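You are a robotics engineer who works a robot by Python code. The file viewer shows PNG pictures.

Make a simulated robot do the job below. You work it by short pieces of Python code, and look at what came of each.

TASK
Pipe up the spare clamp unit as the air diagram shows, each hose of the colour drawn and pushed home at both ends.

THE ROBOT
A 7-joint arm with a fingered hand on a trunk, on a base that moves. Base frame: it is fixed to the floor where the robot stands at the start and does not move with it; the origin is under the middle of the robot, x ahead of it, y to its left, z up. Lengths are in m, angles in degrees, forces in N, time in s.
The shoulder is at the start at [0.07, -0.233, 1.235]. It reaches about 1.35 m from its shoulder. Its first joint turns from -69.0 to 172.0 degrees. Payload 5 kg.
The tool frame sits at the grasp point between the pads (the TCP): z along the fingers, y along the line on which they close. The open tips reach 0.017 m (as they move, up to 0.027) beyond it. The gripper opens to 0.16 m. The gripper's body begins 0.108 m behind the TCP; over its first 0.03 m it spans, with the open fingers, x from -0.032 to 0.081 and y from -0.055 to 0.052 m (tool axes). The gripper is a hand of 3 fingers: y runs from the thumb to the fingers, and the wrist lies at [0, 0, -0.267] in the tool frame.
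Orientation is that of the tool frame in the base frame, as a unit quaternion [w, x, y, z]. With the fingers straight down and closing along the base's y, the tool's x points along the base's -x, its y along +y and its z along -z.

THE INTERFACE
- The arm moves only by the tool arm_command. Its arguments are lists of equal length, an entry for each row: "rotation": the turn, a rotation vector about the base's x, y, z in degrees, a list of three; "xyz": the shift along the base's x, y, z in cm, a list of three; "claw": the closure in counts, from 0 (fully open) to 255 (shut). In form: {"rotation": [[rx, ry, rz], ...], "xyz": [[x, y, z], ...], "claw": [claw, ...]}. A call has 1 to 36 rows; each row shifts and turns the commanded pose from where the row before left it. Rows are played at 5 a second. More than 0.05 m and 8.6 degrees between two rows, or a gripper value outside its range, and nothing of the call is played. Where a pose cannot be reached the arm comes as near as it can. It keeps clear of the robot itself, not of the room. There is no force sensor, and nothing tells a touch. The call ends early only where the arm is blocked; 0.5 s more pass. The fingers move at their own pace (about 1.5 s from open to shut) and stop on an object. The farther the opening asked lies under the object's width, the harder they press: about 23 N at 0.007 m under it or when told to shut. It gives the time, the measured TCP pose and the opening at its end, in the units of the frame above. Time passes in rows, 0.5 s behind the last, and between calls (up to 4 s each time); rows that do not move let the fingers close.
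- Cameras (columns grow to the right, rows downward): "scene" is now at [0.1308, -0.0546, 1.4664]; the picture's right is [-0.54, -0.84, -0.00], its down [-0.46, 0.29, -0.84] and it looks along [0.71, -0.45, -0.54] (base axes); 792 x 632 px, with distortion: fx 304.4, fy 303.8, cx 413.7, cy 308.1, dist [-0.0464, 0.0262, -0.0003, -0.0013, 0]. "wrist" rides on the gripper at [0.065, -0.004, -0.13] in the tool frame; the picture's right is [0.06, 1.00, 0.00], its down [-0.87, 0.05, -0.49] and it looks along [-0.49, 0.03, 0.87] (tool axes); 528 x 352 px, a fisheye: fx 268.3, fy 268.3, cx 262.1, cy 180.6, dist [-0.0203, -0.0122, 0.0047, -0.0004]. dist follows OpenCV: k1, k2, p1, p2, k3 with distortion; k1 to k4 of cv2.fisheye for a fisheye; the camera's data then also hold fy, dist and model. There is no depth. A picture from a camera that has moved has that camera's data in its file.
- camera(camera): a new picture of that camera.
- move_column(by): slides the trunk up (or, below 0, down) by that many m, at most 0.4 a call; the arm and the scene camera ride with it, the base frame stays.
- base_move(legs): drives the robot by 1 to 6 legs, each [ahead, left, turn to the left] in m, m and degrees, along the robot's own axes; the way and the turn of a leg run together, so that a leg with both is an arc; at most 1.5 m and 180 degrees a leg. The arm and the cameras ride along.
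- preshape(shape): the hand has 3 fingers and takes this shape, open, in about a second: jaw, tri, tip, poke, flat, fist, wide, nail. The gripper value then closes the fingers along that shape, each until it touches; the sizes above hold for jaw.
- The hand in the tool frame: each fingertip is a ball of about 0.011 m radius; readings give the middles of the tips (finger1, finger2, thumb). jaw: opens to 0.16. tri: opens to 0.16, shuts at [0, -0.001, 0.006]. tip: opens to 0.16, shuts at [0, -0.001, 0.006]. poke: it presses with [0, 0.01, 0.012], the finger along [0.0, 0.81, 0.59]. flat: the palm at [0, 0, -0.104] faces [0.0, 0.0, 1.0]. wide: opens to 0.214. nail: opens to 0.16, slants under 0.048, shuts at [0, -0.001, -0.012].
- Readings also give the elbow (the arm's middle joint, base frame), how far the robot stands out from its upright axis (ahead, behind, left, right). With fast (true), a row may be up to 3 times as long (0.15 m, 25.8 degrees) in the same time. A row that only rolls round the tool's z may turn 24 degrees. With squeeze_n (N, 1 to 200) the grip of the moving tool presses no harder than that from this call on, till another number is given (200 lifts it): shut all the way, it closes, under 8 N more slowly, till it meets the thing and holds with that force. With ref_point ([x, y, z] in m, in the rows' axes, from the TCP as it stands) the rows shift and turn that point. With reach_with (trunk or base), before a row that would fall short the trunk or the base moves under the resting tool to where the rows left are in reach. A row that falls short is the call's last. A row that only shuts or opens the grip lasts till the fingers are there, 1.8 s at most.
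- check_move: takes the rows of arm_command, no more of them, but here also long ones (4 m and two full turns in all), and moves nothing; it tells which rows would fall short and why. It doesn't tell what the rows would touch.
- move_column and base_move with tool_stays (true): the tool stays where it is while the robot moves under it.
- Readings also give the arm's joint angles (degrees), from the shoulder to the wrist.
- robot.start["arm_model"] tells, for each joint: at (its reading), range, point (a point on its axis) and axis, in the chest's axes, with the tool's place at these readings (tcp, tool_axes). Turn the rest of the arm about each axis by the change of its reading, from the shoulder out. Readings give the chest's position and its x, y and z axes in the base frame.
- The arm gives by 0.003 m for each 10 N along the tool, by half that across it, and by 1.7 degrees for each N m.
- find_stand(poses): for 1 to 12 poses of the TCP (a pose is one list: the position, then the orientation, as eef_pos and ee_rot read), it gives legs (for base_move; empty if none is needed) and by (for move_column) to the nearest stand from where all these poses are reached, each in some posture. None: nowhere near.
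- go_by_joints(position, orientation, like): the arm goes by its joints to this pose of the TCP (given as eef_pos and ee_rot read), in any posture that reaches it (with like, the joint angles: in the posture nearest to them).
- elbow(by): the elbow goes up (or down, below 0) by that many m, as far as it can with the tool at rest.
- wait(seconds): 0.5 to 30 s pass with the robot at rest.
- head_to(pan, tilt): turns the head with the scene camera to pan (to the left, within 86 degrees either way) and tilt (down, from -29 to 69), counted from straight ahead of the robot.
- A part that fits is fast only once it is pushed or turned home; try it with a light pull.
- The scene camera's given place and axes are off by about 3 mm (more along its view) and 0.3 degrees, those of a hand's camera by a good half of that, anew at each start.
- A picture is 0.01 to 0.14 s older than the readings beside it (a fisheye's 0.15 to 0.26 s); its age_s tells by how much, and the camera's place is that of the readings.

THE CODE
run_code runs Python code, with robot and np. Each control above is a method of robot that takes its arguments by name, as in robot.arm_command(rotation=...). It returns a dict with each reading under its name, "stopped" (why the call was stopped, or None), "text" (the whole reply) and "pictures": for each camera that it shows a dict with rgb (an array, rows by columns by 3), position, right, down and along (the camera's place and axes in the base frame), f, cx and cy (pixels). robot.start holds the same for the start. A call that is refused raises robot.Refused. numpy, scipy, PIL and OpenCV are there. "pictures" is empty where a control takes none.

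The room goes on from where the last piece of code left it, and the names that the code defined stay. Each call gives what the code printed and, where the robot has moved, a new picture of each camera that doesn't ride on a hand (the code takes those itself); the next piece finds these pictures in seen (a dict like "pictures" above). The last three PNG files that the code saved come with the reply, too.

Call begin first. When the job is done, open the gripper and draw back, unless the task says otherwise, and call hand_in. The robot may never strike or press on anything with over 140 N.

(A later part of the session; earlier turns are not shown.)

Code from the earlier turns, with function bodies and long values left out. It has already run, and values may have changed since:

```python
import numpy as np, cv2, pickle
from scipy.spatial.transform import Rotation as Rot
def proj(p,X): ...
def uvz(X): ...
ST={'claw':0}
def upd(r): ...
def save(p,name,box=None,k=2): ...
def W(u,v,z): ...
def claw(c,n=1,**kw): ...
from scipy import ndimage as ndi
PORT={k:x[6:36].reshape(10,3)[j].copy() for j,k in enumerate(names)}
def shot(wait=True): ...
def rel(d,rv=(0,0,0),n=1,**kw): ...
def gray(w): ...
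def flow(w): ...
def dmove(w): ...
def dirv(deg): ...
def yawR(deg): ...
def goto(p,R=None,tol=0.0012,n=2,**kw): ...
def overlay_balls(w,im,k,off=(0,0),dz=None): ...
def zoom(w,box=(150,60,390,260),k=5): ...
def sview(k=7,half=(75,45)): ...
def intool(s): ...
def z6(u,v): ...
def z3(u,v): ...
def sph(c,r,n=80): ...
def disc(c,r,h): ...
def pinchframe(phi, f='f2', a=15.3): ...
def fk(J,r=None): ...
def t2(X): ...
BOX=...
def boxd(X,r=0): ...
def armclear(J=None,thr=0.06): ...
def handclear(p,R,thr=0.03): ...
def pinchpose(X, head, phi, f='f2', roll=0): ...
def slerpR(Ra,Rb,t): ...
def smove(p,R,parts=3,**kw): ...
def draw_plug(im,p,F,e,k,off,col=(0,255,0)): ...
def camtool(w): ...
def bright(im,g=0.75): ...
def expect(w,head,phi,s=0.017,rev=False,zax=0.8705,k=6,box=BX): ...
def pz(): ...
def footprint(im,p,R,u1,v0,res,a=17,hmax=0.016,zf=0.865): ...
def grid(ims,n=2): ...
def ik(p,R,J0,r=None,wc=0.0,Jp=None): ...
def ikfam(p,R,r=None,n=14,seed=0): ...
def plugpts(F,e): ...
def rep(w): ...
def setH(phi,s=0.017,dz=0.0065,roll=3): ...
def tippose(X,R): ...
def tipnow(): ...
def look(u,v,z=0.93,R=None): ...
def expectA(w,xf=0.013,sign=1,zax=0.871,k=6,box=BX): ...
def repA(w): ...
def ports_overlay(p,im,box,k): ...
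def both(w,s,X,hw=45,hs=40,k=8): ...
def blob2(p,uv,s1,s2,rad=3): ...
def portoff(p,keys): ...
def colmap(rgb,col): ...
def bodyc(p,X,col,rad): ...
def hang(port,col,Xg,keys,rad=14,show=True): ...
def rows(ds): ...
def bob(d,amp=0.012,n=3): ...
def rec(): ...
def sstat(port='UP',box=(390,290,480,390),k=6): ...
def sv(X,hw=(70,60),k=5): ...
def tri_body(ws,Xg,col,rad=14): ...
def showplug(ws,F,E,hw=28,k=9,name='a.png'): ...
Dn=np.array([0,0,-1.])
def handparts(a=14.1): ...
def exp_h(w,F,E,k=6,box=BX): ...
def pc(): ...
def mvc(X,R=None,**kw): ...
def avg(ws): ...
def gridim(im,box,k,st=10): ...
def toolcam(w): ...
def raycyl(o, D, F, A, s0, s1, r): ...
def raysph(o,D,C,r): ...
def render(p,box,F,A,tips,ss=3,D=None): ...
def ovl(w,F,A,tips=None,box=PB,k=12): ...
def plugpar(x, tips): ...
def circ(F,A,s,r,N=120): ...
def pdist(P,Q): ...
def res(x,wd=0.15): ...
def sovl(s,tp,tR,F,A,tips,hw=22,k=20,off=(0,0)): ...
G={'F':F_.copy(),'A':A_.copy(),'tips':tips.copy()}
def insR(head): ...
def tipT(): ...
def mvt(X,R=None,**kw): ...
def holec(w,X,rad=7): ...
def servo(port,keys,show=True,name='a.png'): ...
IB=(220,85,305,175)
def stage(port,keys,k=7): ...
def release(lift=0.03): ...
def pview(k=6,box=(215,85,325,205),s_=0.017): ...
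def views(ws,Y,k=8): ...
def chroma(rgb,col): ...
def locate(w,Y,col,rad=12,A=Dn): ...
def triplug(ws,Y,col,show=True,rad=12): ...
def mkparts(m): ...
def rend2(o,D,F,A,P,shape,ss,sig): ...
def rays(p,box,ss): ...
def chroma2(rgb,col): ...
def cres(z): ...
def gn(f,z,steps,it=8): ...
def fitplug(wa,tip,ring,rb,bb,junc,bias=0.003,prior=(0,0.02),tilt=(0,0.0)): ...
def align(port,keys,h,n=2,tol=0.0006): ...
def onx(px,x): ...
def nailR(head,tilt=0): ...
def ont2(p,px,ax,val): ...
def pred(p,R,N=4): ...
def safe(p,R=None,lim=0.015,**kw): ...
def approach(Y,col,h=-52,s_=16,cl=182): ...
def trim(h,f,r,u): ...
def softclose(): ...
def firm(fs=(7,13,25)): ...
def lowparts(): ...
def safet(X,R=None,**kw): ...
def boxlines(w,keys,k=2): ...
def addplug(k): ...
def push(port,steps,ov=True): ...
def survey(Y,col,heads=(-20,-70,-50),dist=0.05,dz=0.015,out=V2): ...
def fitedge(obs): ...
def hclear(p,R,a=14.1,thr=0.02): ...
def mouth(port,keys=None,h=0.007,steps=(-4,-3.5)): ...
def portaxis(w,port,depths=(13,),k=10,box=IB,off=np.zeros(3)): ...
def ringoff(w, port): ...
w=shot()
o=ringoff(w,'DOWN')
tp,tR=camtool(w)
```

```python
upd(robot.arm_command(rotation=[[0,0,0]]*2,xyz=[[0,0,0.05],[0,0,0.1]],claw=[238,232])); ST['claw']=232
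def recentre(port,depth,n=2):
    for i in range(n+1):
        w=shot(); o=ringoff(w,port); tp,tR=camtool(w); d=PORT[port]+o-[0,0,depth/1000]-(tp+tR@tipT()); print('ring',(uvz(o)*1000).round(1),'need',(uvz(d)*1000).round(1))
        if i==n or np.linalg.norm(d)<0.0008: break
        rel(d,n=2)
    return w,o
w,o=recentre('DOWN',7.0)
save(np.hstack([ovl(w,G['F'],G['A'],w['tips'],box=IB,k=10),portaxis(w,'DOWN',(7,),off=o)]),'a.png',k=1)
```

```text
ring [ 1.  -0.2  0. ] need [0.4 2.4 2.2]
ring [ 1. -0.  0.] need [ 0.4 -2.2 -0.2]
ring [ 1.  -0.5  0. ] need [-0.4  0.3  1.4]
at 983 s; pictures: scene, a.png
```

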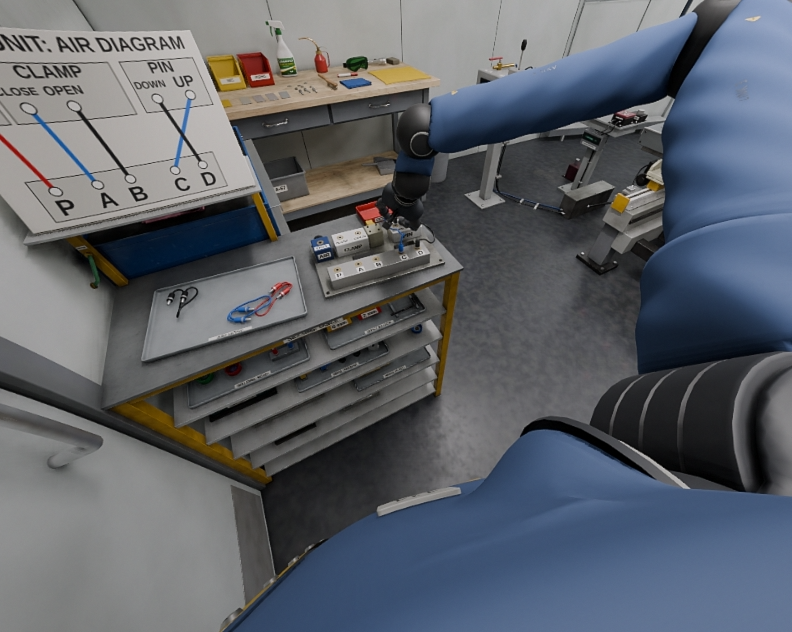

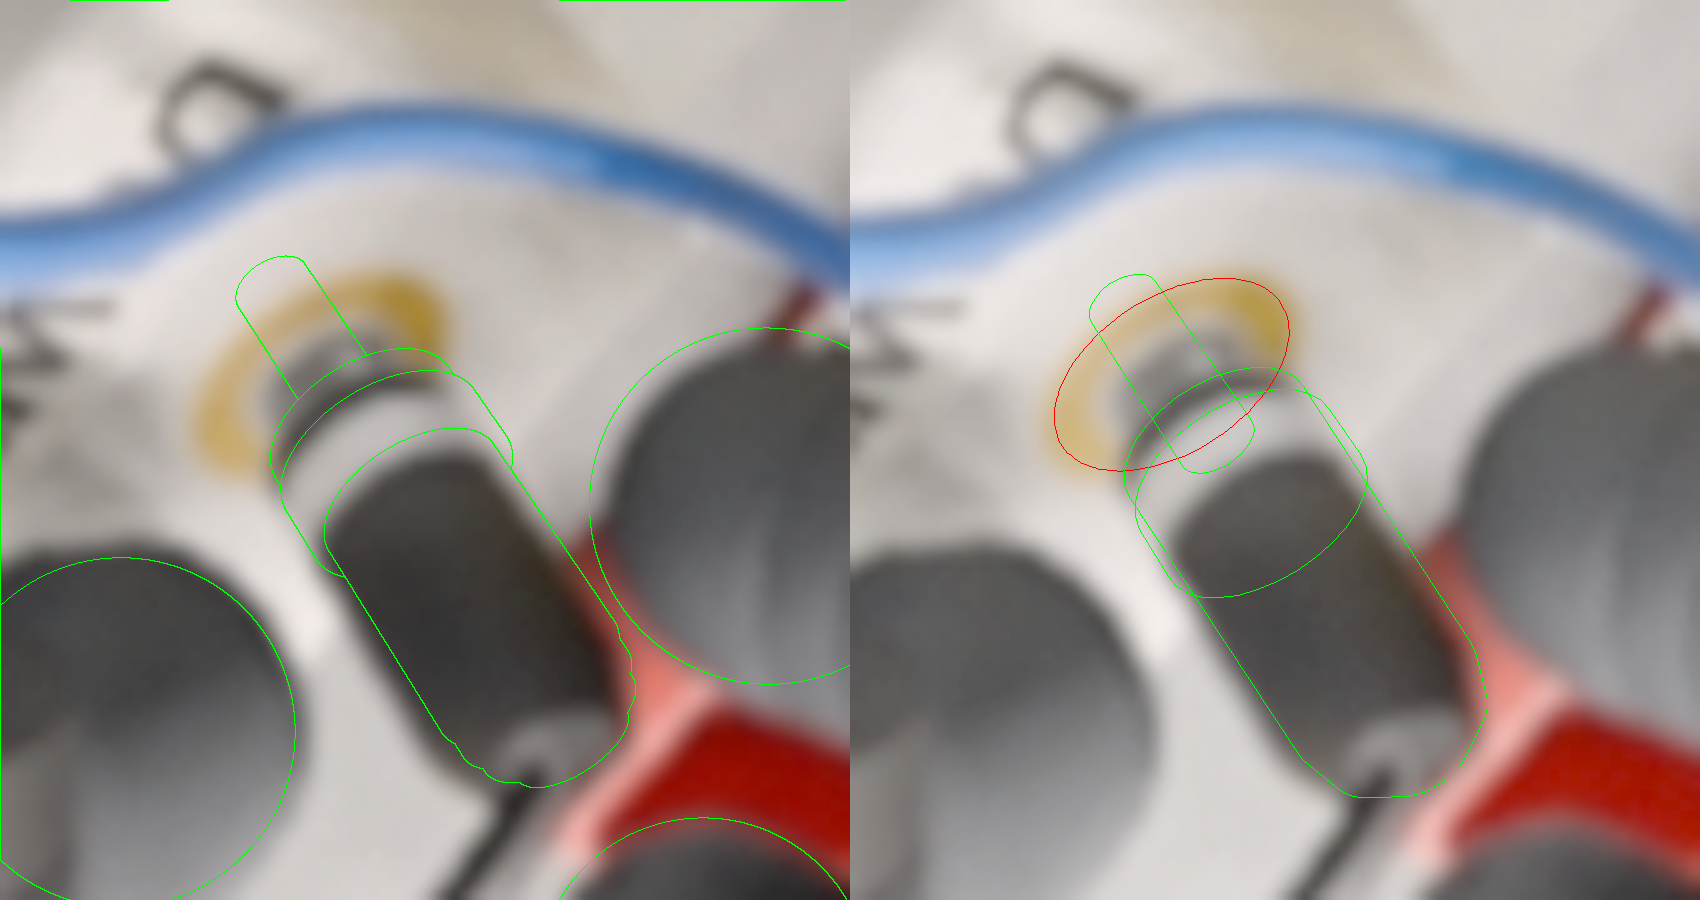

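```python
trim(-115,-0.3,-0.6,1.4)
claw(255,n=3,squeeze_n=4); claw(255,n=2,squeeze_n=12); claw(255,n=3,squeeze_n=40)
def push2(port,h,steps):
    ims=[]
    for f,r_,dz in steps:
        rel(dirv(h)*f/1e3+dirv(h+90)*r_/1e3+[0,0,dz/1e3],n=3); w=shot(); o=ringoff(w,port); tp,tR=camtool(w); d=tp+tR@tipT()-PORT[port]-o
        print('tip rel ring (fwd,right,up)',np.round([d@dirv(h)*1e3,d@dirv(h+90)*1e3,d[2]*1e3],1),ST['r']['fingertips'])
        ims.append(np.vstack([bright(zoom(w,IB,7),0.6),portaxis(w,port,(13,),k=7,off=o)]))
    save(np.hstack(ims),'a.png',k=1)
push2('DOWN',-115,[(0,0,0.0),(-0.4,-0.5,-4),(-0.4,-0.5,-4)])
```

```text
claw 255 w 0.0003 [[0.0146, 0.0165, 0.0061], [-0.0157, 0.0038, 0.0056], [0.0009, -0.0121, 0.0051]]
claw 255 w 0.0001 [[0.0153, 0.0165, 0.0069], [-0.0148, 0.0015, 0.0039], [0.0001, -0.0104, 0.0047]]
claw 255 w 0.0001 [[0.0148, 0.0166, 0.007], [-0.0152, -0.001, 0.0039], [-0.0001, -0.0093, 0.0044]]
tip rel ring (fwd,right,up) [ 0.4 -0.3 -6.8] [[0.0148, 0.0166, 0.007], [-0.0152, -0.001, 0.0039], [-0.0001, -0.0093, 0.0044]]
tip rel ring (fwd,right,up) [ 0.1 -0.1 -7.8] [[0.0149, 0.0159, 0.0067], [-0.0152, -0.001, 0.0039], [-0.0001, -0.0093, 0.0044]]
tip rel ring (fwd,right,up) [-1.6 -0.6 -8.9] [[0.0149, 0.0159, 0.0067], [-0.0152, -0.001, 0.0039], [-0.0007, -0.008, 0.003]]
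at 991 s; pictures: scene, a.png
```

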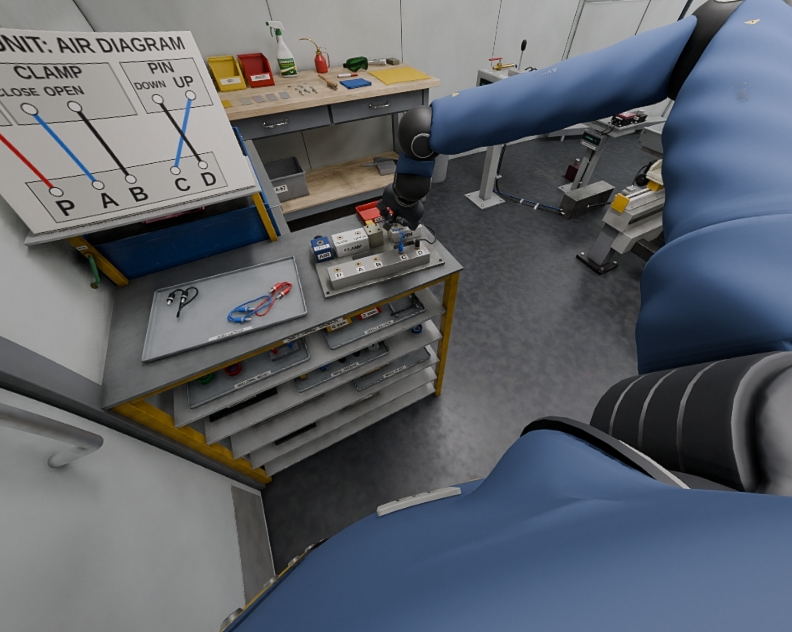

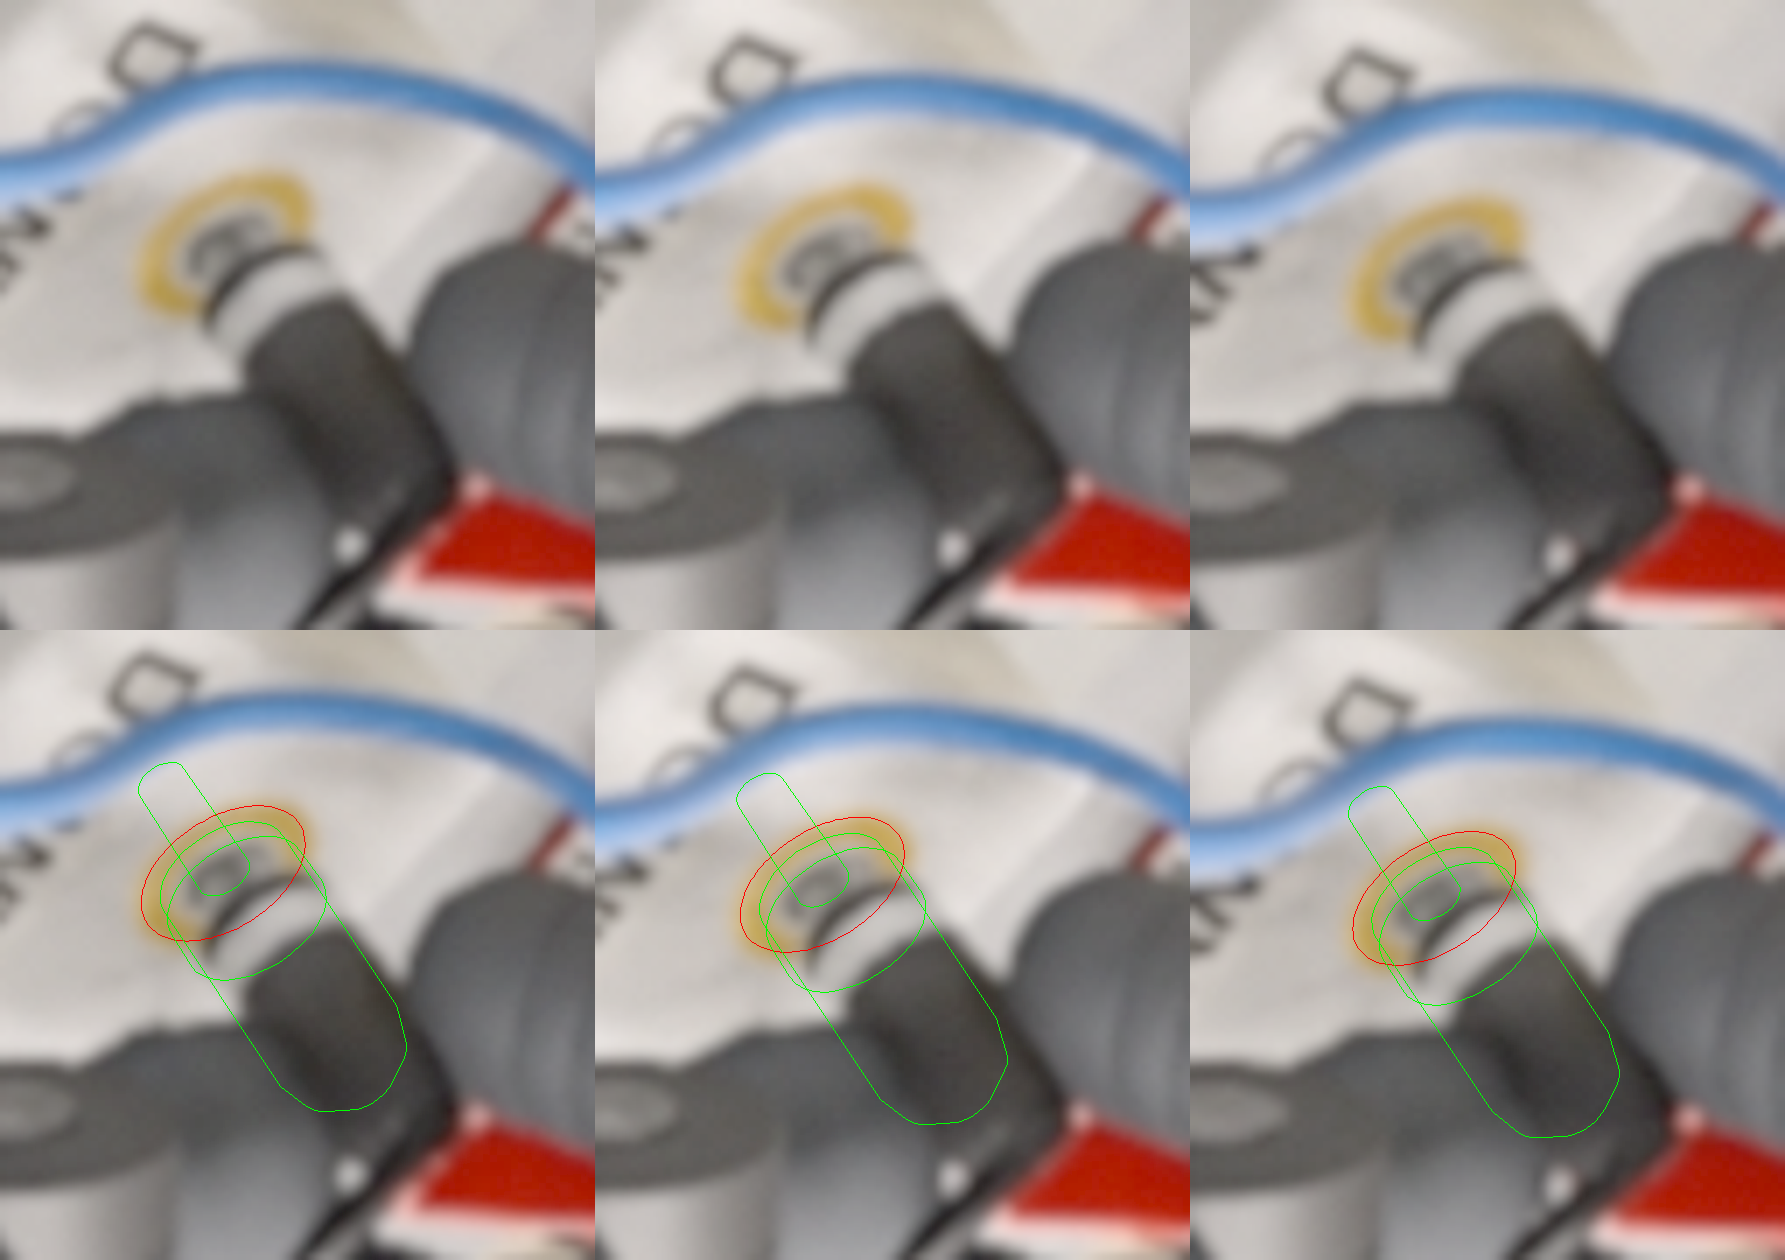

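```python
push2('DOWN',-115,[(1.3,-1.0,0),(0.5,-1.0,0),(0,0,-1.5)])
```

```text
tip rel ring (fwd,right,up) [  0.6  -1.1 -10.4] [[0.0149, 0.0159, 0.0067], [-0.0152, -0.001, 0.0039], [-0.0007, -0.008, 0.003]]
tip rel ring (fwd,right,up) [  1.3  -1.8 -10.5] [[0.0149, 0.0159, 0.0067], [-0.0152, -0.001, 0.0039], [-0.0007, -0.008, 0.003]]
tip rel ring (fwd,right,up) [  1.8  -2.2 -11. ] [[0.0141, 0.0177, 0.0063], [-0.0152, -0.001, 0.0039], [0.0002, -0.0073, 0.0024]]
at 995 s; pictures: scene, a.png
```

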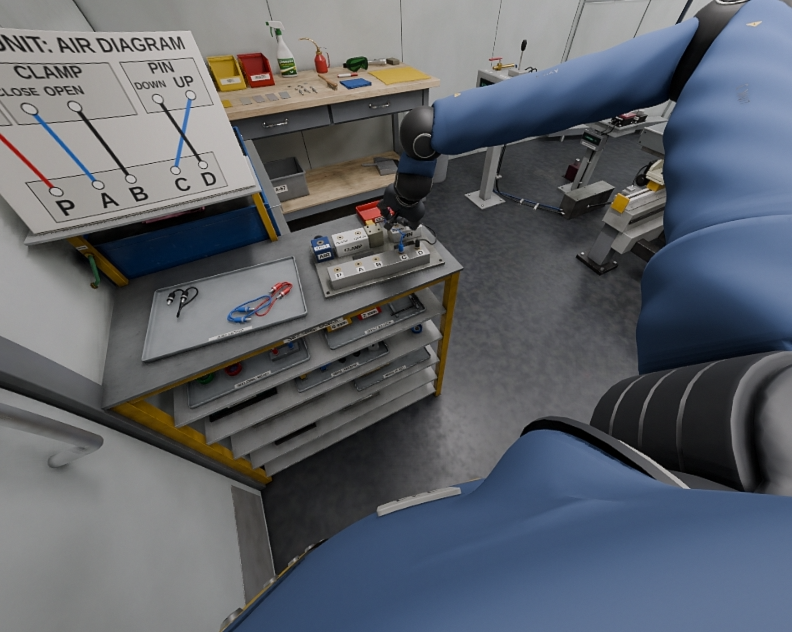

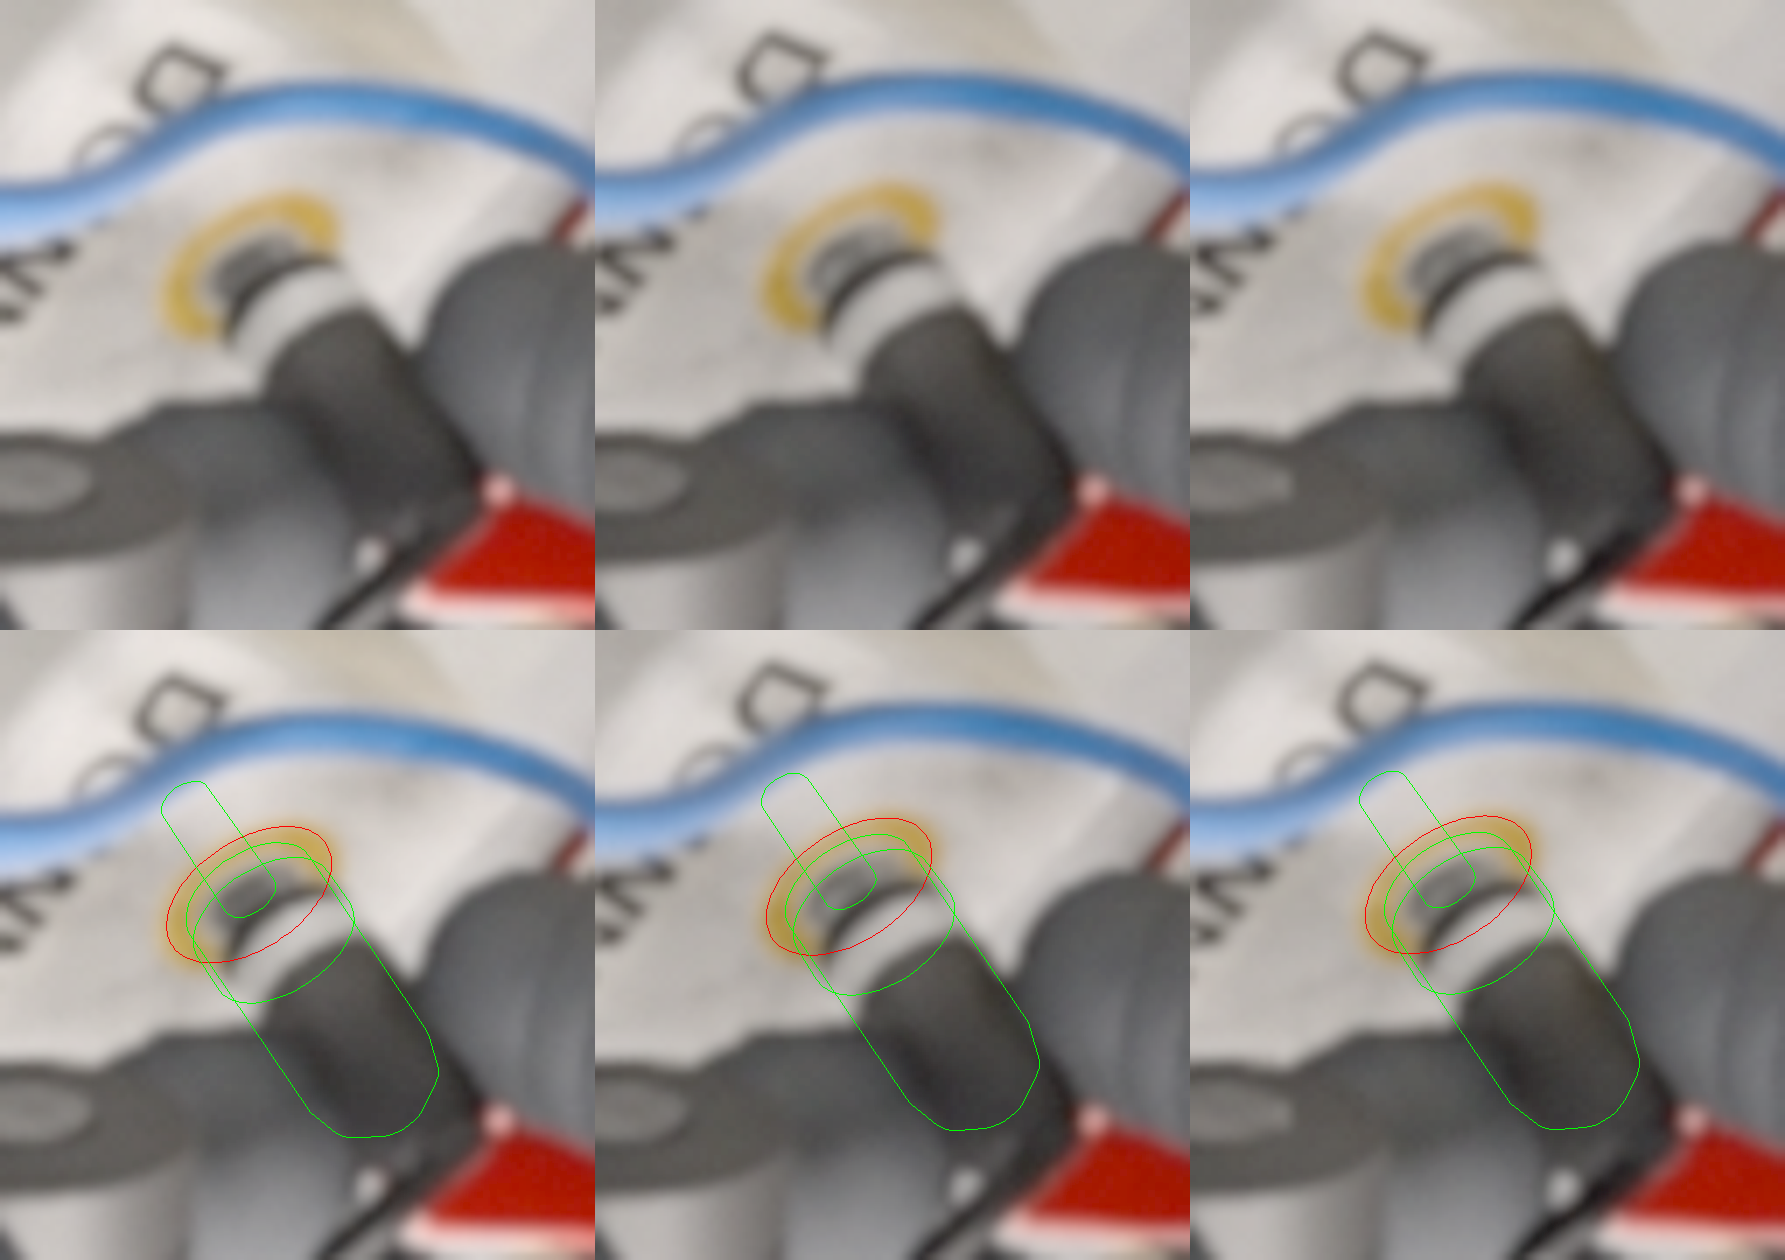

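```python
import inspect
w=shot(); save(np.hstack([bright(zoom(w,IB,10),0.6),portaxis(w,'DOWN',(7,13),k=10,off=ringoff(w,'DOWN'))]),'a.png',k=1)
save(w['rgb'],'b.png',k=2)
```

```text
at 995 s; pictures: scene, a.png, b.png
```

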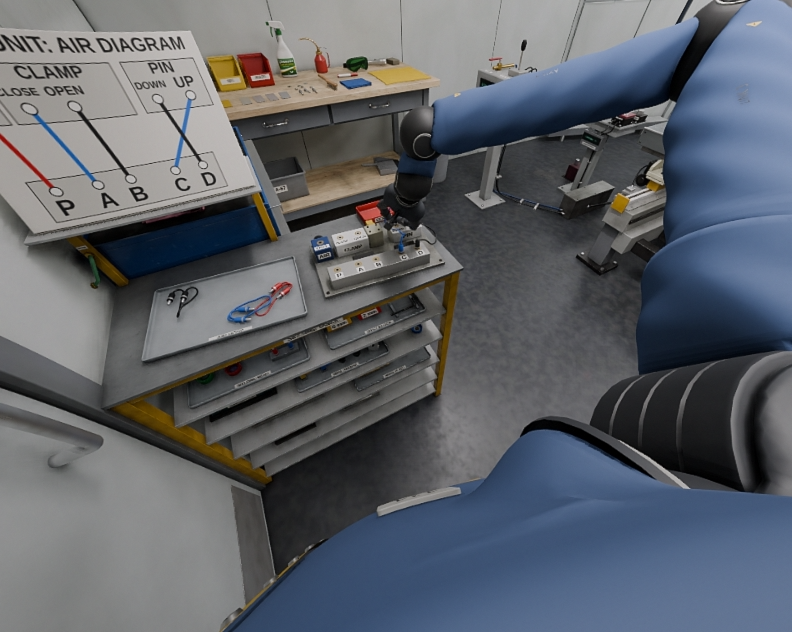

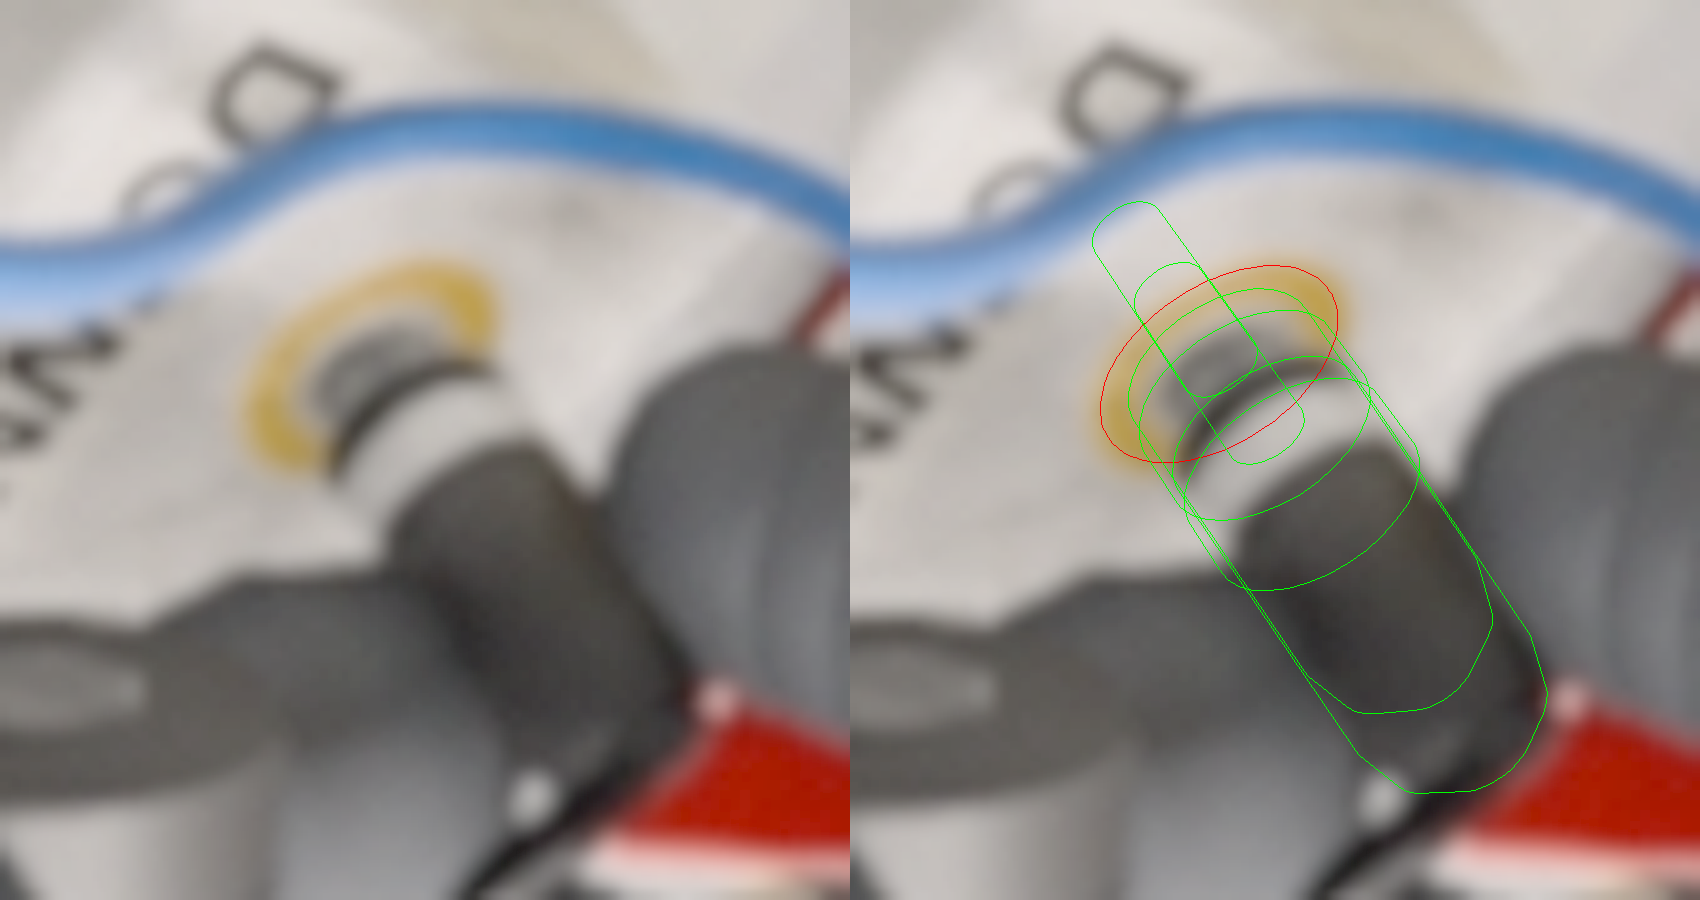

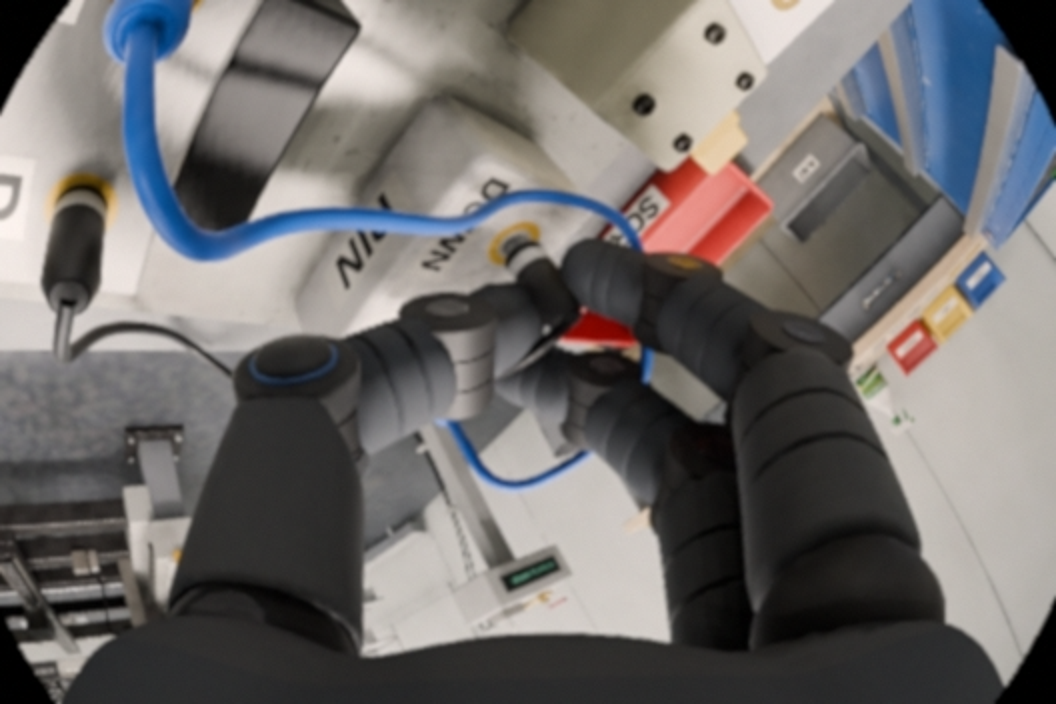

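```python
print(BOX.keys())
rel(dirv(-115)*-0.001+dirv(-25)*0.003+[0,0,0.008],n=4)
w=shot(); print(ST['r']['fingertips'])
o=ringoff(w,'DOWN'); tp,tR=camtool(w); d=tp+tR@tipT()-PORT['DOWN']-o; print('tip rel ring',np.round([d@dirv(-115)*1e3,d@dirv(-25)*1e3,d[2]*1e3],1),uvz(o)*1000)
save(np.hstack([bright(zoom(w,IB,8),0.6),portaxis(w,'DOWN',(7,),k=8,off=o)]),'a.png',k=1)
for phi in (10,15,20):
  for h in range(-180,0,15):
    p_,R_=pinchpose(PORT['DOWN']+[0,0,0.019],h,phi,'f1'); print(phi,h,hclear(p_,R_,thr=0.012))
```

```text
dict_keys(['shelf', 'card', 'card2', 'post', 'wall', 'handle', 'table', 'manifold', 'rail', 'sh1', 'leg', 'wshelf', 'bracket', 'plC', 'plUP', 'plD', 'tray1', 'pin', 'clamp', 'air'])
[[0.0147, 0.0162, 0.0072], [-0.0152, -0.001, 0.0039], [-0.0008, -0.0081, 0.0028]]
tip rel ring [ 0.4 -0.7 -8.3] [1.25 0.25 0.  ]
10 -180 {'pin': (4.7, 'tnail'), 'plUP': (9.8, 'f2dj')}
10 -165 {'pin': (4.7, 'tnail'), 'plUP': (11.8, 'f2tip')}
10 -150 {'pin': (4.7, 'tnail')}
10 -135 {'pin': (4.7, 'tnail')}
10 -120 {'pin': (4.7, 'tnail')}
10 -105 {'pin': (4.7, 'tnail'), 'clamp': (11.4, 'f1tip'), 'plUP': (10.5, 'tdj')}
10 -90 {'pin': (4.7, 'tnail'), 'clamp': (10.9, 'f1tip'), 'plUP': (7.7, 'tdj')}
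10 -75 {'pin': (4.7, 'tnail'), 'clamp': (11.4, 'f1tip'), 'plUP': (9.1, 'tdj')}
10 -60 {'pin': (4.7, 'tnail'), 'plUP': (8.5, 'tdj')}
10 -45 {'pin': (4.7, 'tnail'), 'clamp': (11.0, 'f2tip'), 'plUP': (8.5, 'tdj')}
10 -30 {'pin': (4.7, 'tnail'), 'clamp': (7.7, 'f2nail')}
10 -15 {'pin': (4.7, 'tnail'), 'clamp': (5.3, 'f2nail')}
15 -180 {'pin': (4.4, 'tnail'), 'plUP': (10.6, 'f2tip')}
15 -165 {'pin': (4.4, 'tnail')}
15 -150 {'pin': (4.4, 'tnail')}
15 -135 {'pin': (4.4, 'tnail')}
15 -120 {'pin': (4.4, 'tnail')}
15 -105 {'pin': (4.4, 'tnail'), 'clamp': (11.4, 'f1tip'), 'plUP': (11.1, 'tdj')}
15 -90 {'pin': (4.4, 'tnail'), 'clamp': (10.9, 'f1tip'), 'plUP': (7.5, 'tdj')}
15 -75 {'pin': (4.4, 'tnail'), 'clamp': (11.4, 'f1tip'), 'plUP': (8.4, 'tdj')}
15 -60 {'pin': (4.4, 'tnail'), 'plUP': (7.0, 'tdj')}
15 -45 {'pin': (4.4, 'tnail'), 'plUP': (6.7, 'tdj')}
15 -30 {'pin': (4.4, 'tnail'), 'clamp': (9.4, 'f2nail')}
15 -15 {'pin': (4.4, 'tnail'), 'clamp': (7.8, 'f2nail')}
20 -180 {'pin': (4.1, 'tnail'), 'plUP': (11.4, 'f2tip')}
20 -165 {'pin': (4.1, 'tnail')}
20 -150 {'pin': (4.1, 'tnail')}
20 -135 {'pin': (4.1, 'tnail')}
20 -120 {'pin': (4.1, 'tnail')}
20 -105 {'pin': (4.1, 'tnail'), 'clamp': (11.4, 'f1tip'), 'plUP': (11.7, 'tdj')}
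20 -90 {'pin': (4.1, 'tnail'), 'clamp': (10.9, 'f1tip'), 'plUP': (7.3, 'tdj')}
20 -75 {'pin': (4.1, 'tnail'), 'clamp': (11.3, 'f1tip'), 'plUP': (7.5, 'tdj')}
20 -60 {'pin': (4.1, 'tnail'), 'plUP': (5.4, 'tdj')}
20 -45 {'pin': (4.1, 'tnail'), 'plUP': (4.9, 'tdj')}
20 -30 {'pin': (4.1, 'tnail'), 'clamp': (11.7, 'f2nail'), 'plUP': (11.4, 'tdj')}
20 -15 {'pin': (4.1, 'tnail'), 'clamp': (10.5, 'f2nail')}
at 997 s; pictures: scene, a.png
```

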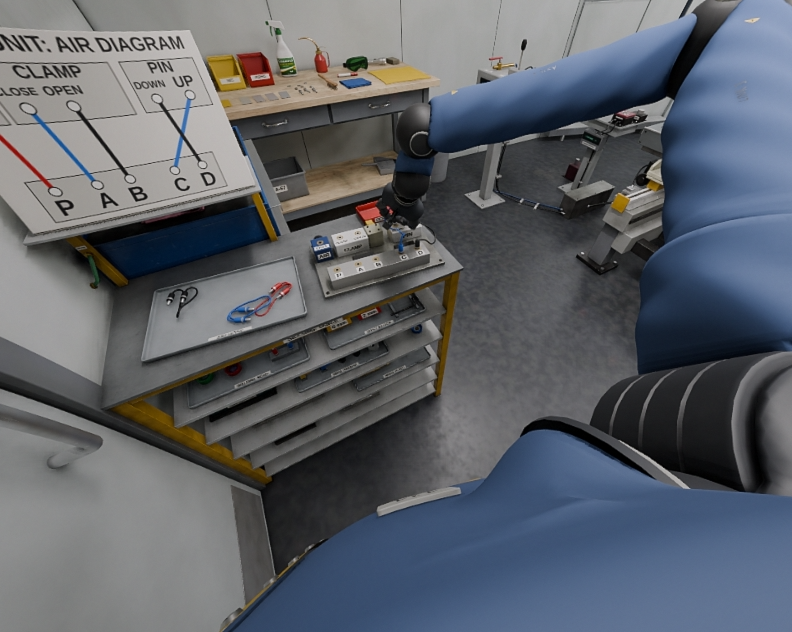

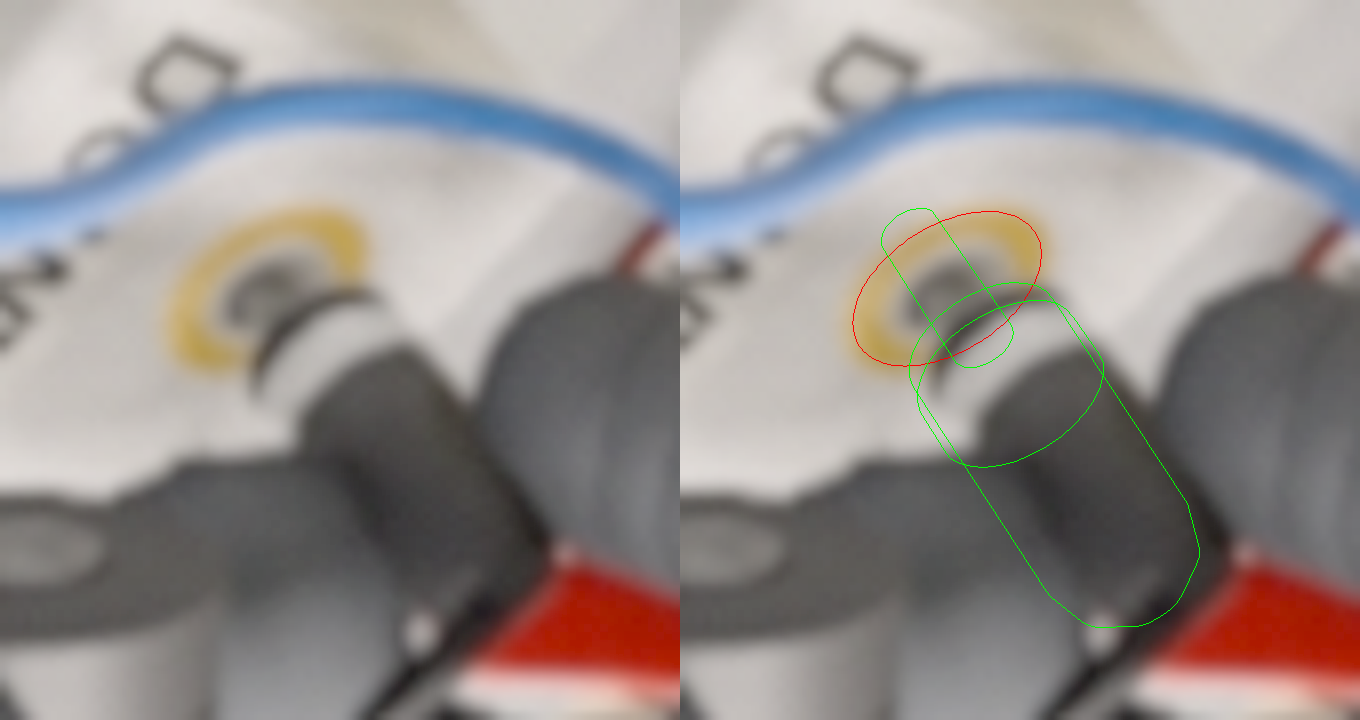

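```python
rel(dirv(-25)*-0.0015+[0,0,-0.003],n=3)
w0=shot(); print(ST['r']['fingertips'])
upd(robot.arm_command(rotation=[[0,0,0]]*4,xyz=[[0,0,0.05],[0,0,0.1],[0,0,0.1],[0,0,0.0]],claw=[238,234,230,226])); ST['claw']=226
w=shot(); print(ST['r']['fingertips']); o=ringoff(w,'DOWN')
save(np.hstack([bright(zoom(w0,IB,7),0.6),bright(zoom(w,IB,7),0.6),portaxis(w,'DOWN',(7,),k=7,off=o)]),'a.png',k=1)
save(w['rgb'],'b.png',k=2)
```

```text
[[0.0153, 0.0181, 0.0074], [-0.0152, -0.001, 0.0039], [-0.0008, -0.0081, 0.0028]]
[[0.0153, 0.0199, 0.0059], [-0.0147, 0.0192, 0.0058], [0.0005, -0.0219, 0.0052]]
at 1001 s; pictures: scene, a.png, b.png
```

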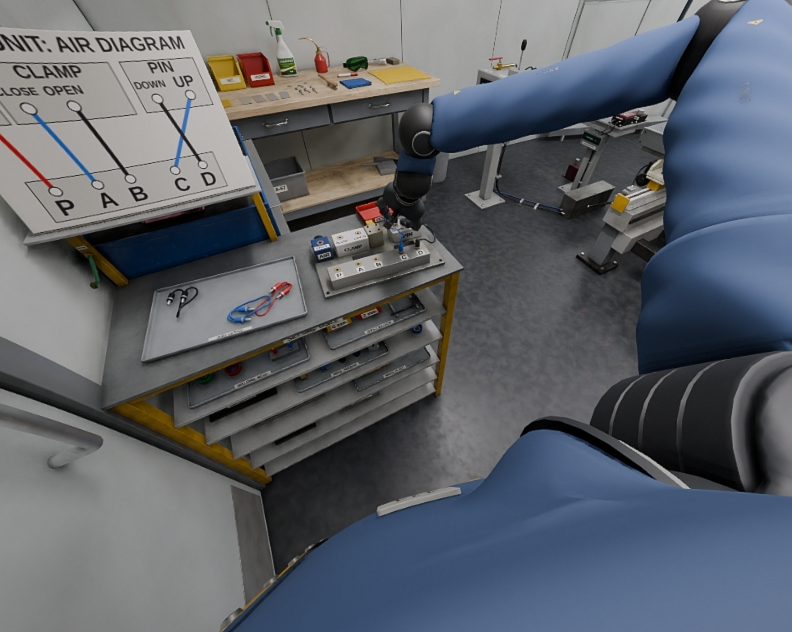

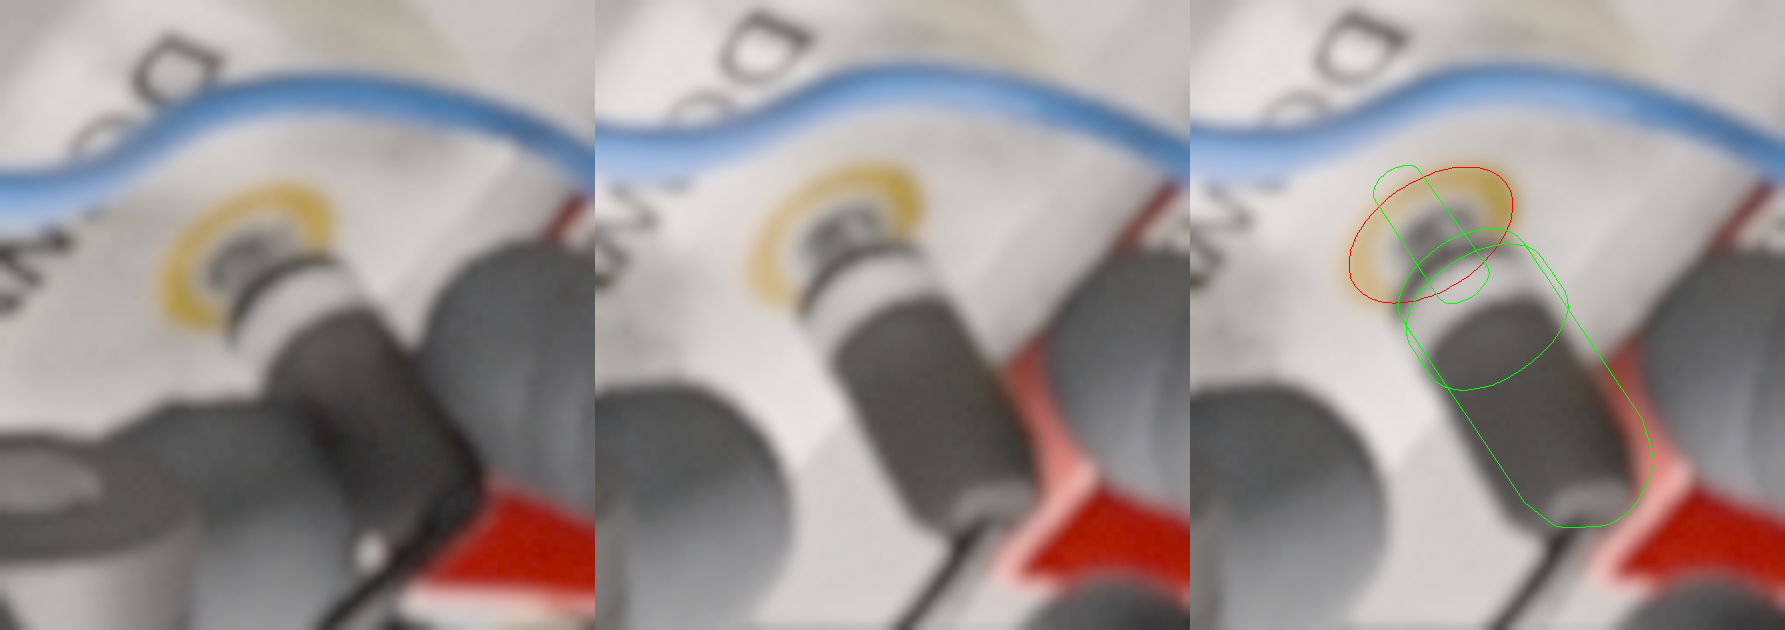

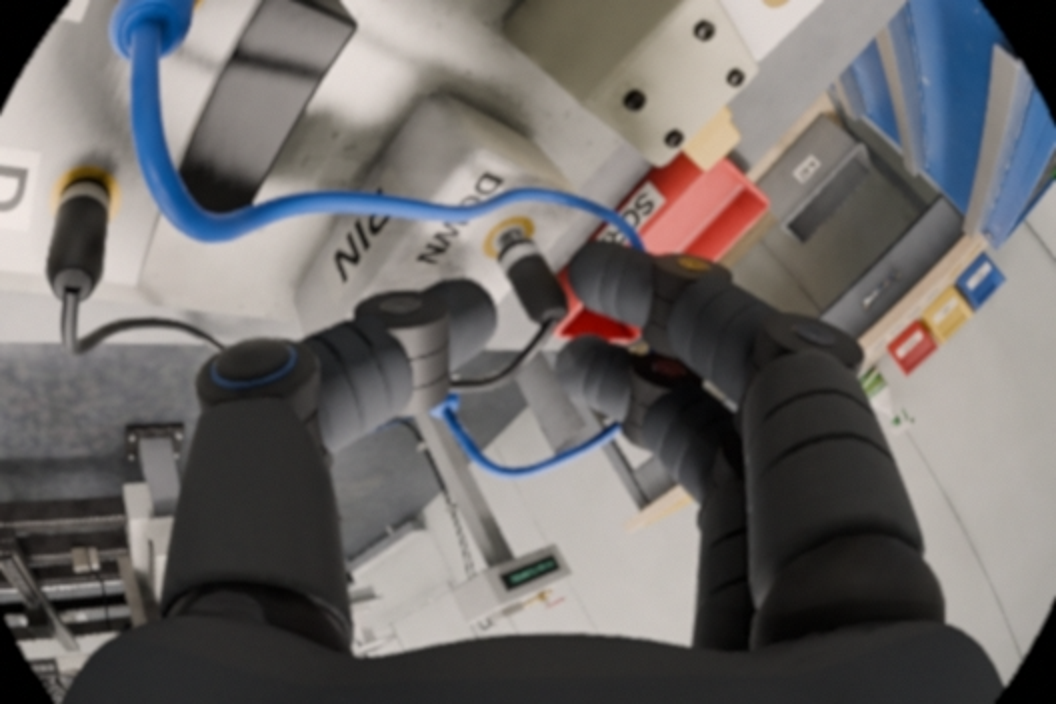

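```python
OD=o.copy(); print(uvz(OD))
PHI=15; c,e,l,n=pinchframe(PHI,'f1')
print('pc now',uvz(pc()-PORT['DOWN']-OD)*1000)
X=PORT['DOWN']+OD+[0,0,0.024]+dirv(-25)*-0.001
p1,R1=pinchpose(X,-120,15,'f1')
Rm=Rot.from_rotvec(Rot.from_matrix(R1@ST['R'].T).as_rotvec()*0.5).as_matrix()@ST['R']
claw(220)
ims=[]
for R_ in (Rm,R1):
    safe(X-R_@c,R_,step=0.005,astep=3)
    w=shot(); ims.append(bright(zoom(w,(190,80,350,230),5),0.6))
save(np.hstack(ims),'a.png',k=1); save(w['rgb'],'b.png',k=2)
```

```text
[-0.0003  0.0005  0.    ]
pc now [-4.2076  2.4027 20.9307]
claw 220 w 0.0214 [[0.015, 0.0211, 0.0064], [-0.0148, 0.0211, 0.0057], [0.0006, -0.0225, 0.0057]]
pred {'h_pin': 0.004, 'h_clamp': 0.018, 'h_plUP': 0.018} [ 112.   47. -117.  110.  -68.  -17.  120.]
at [ 0.5044 -0.4298  0.9427] err mm [ 0.9 -0.7  0.9] deg 0.5 w 0.0214 J [112.2, 46.4, -116.7, 111.3, -68.7, -17.0, 120.8]
pred {'h_pin': 0.008, 'h_clamp': 0.017, 'h_plUP': 0.02} [ 112.   42. -116.  101.  -74.   -2.  116.]
at [ 0.5038 -0.4284  0.9403] err mm [ 0.9  2.1 -0.8] deg 0.2 w 0.022 J [112.1, 42.1, -116.2, 102.1, -74.2, -2.0, 117.1]
at 1006 s; pictures: scene, a.png, b.png
```

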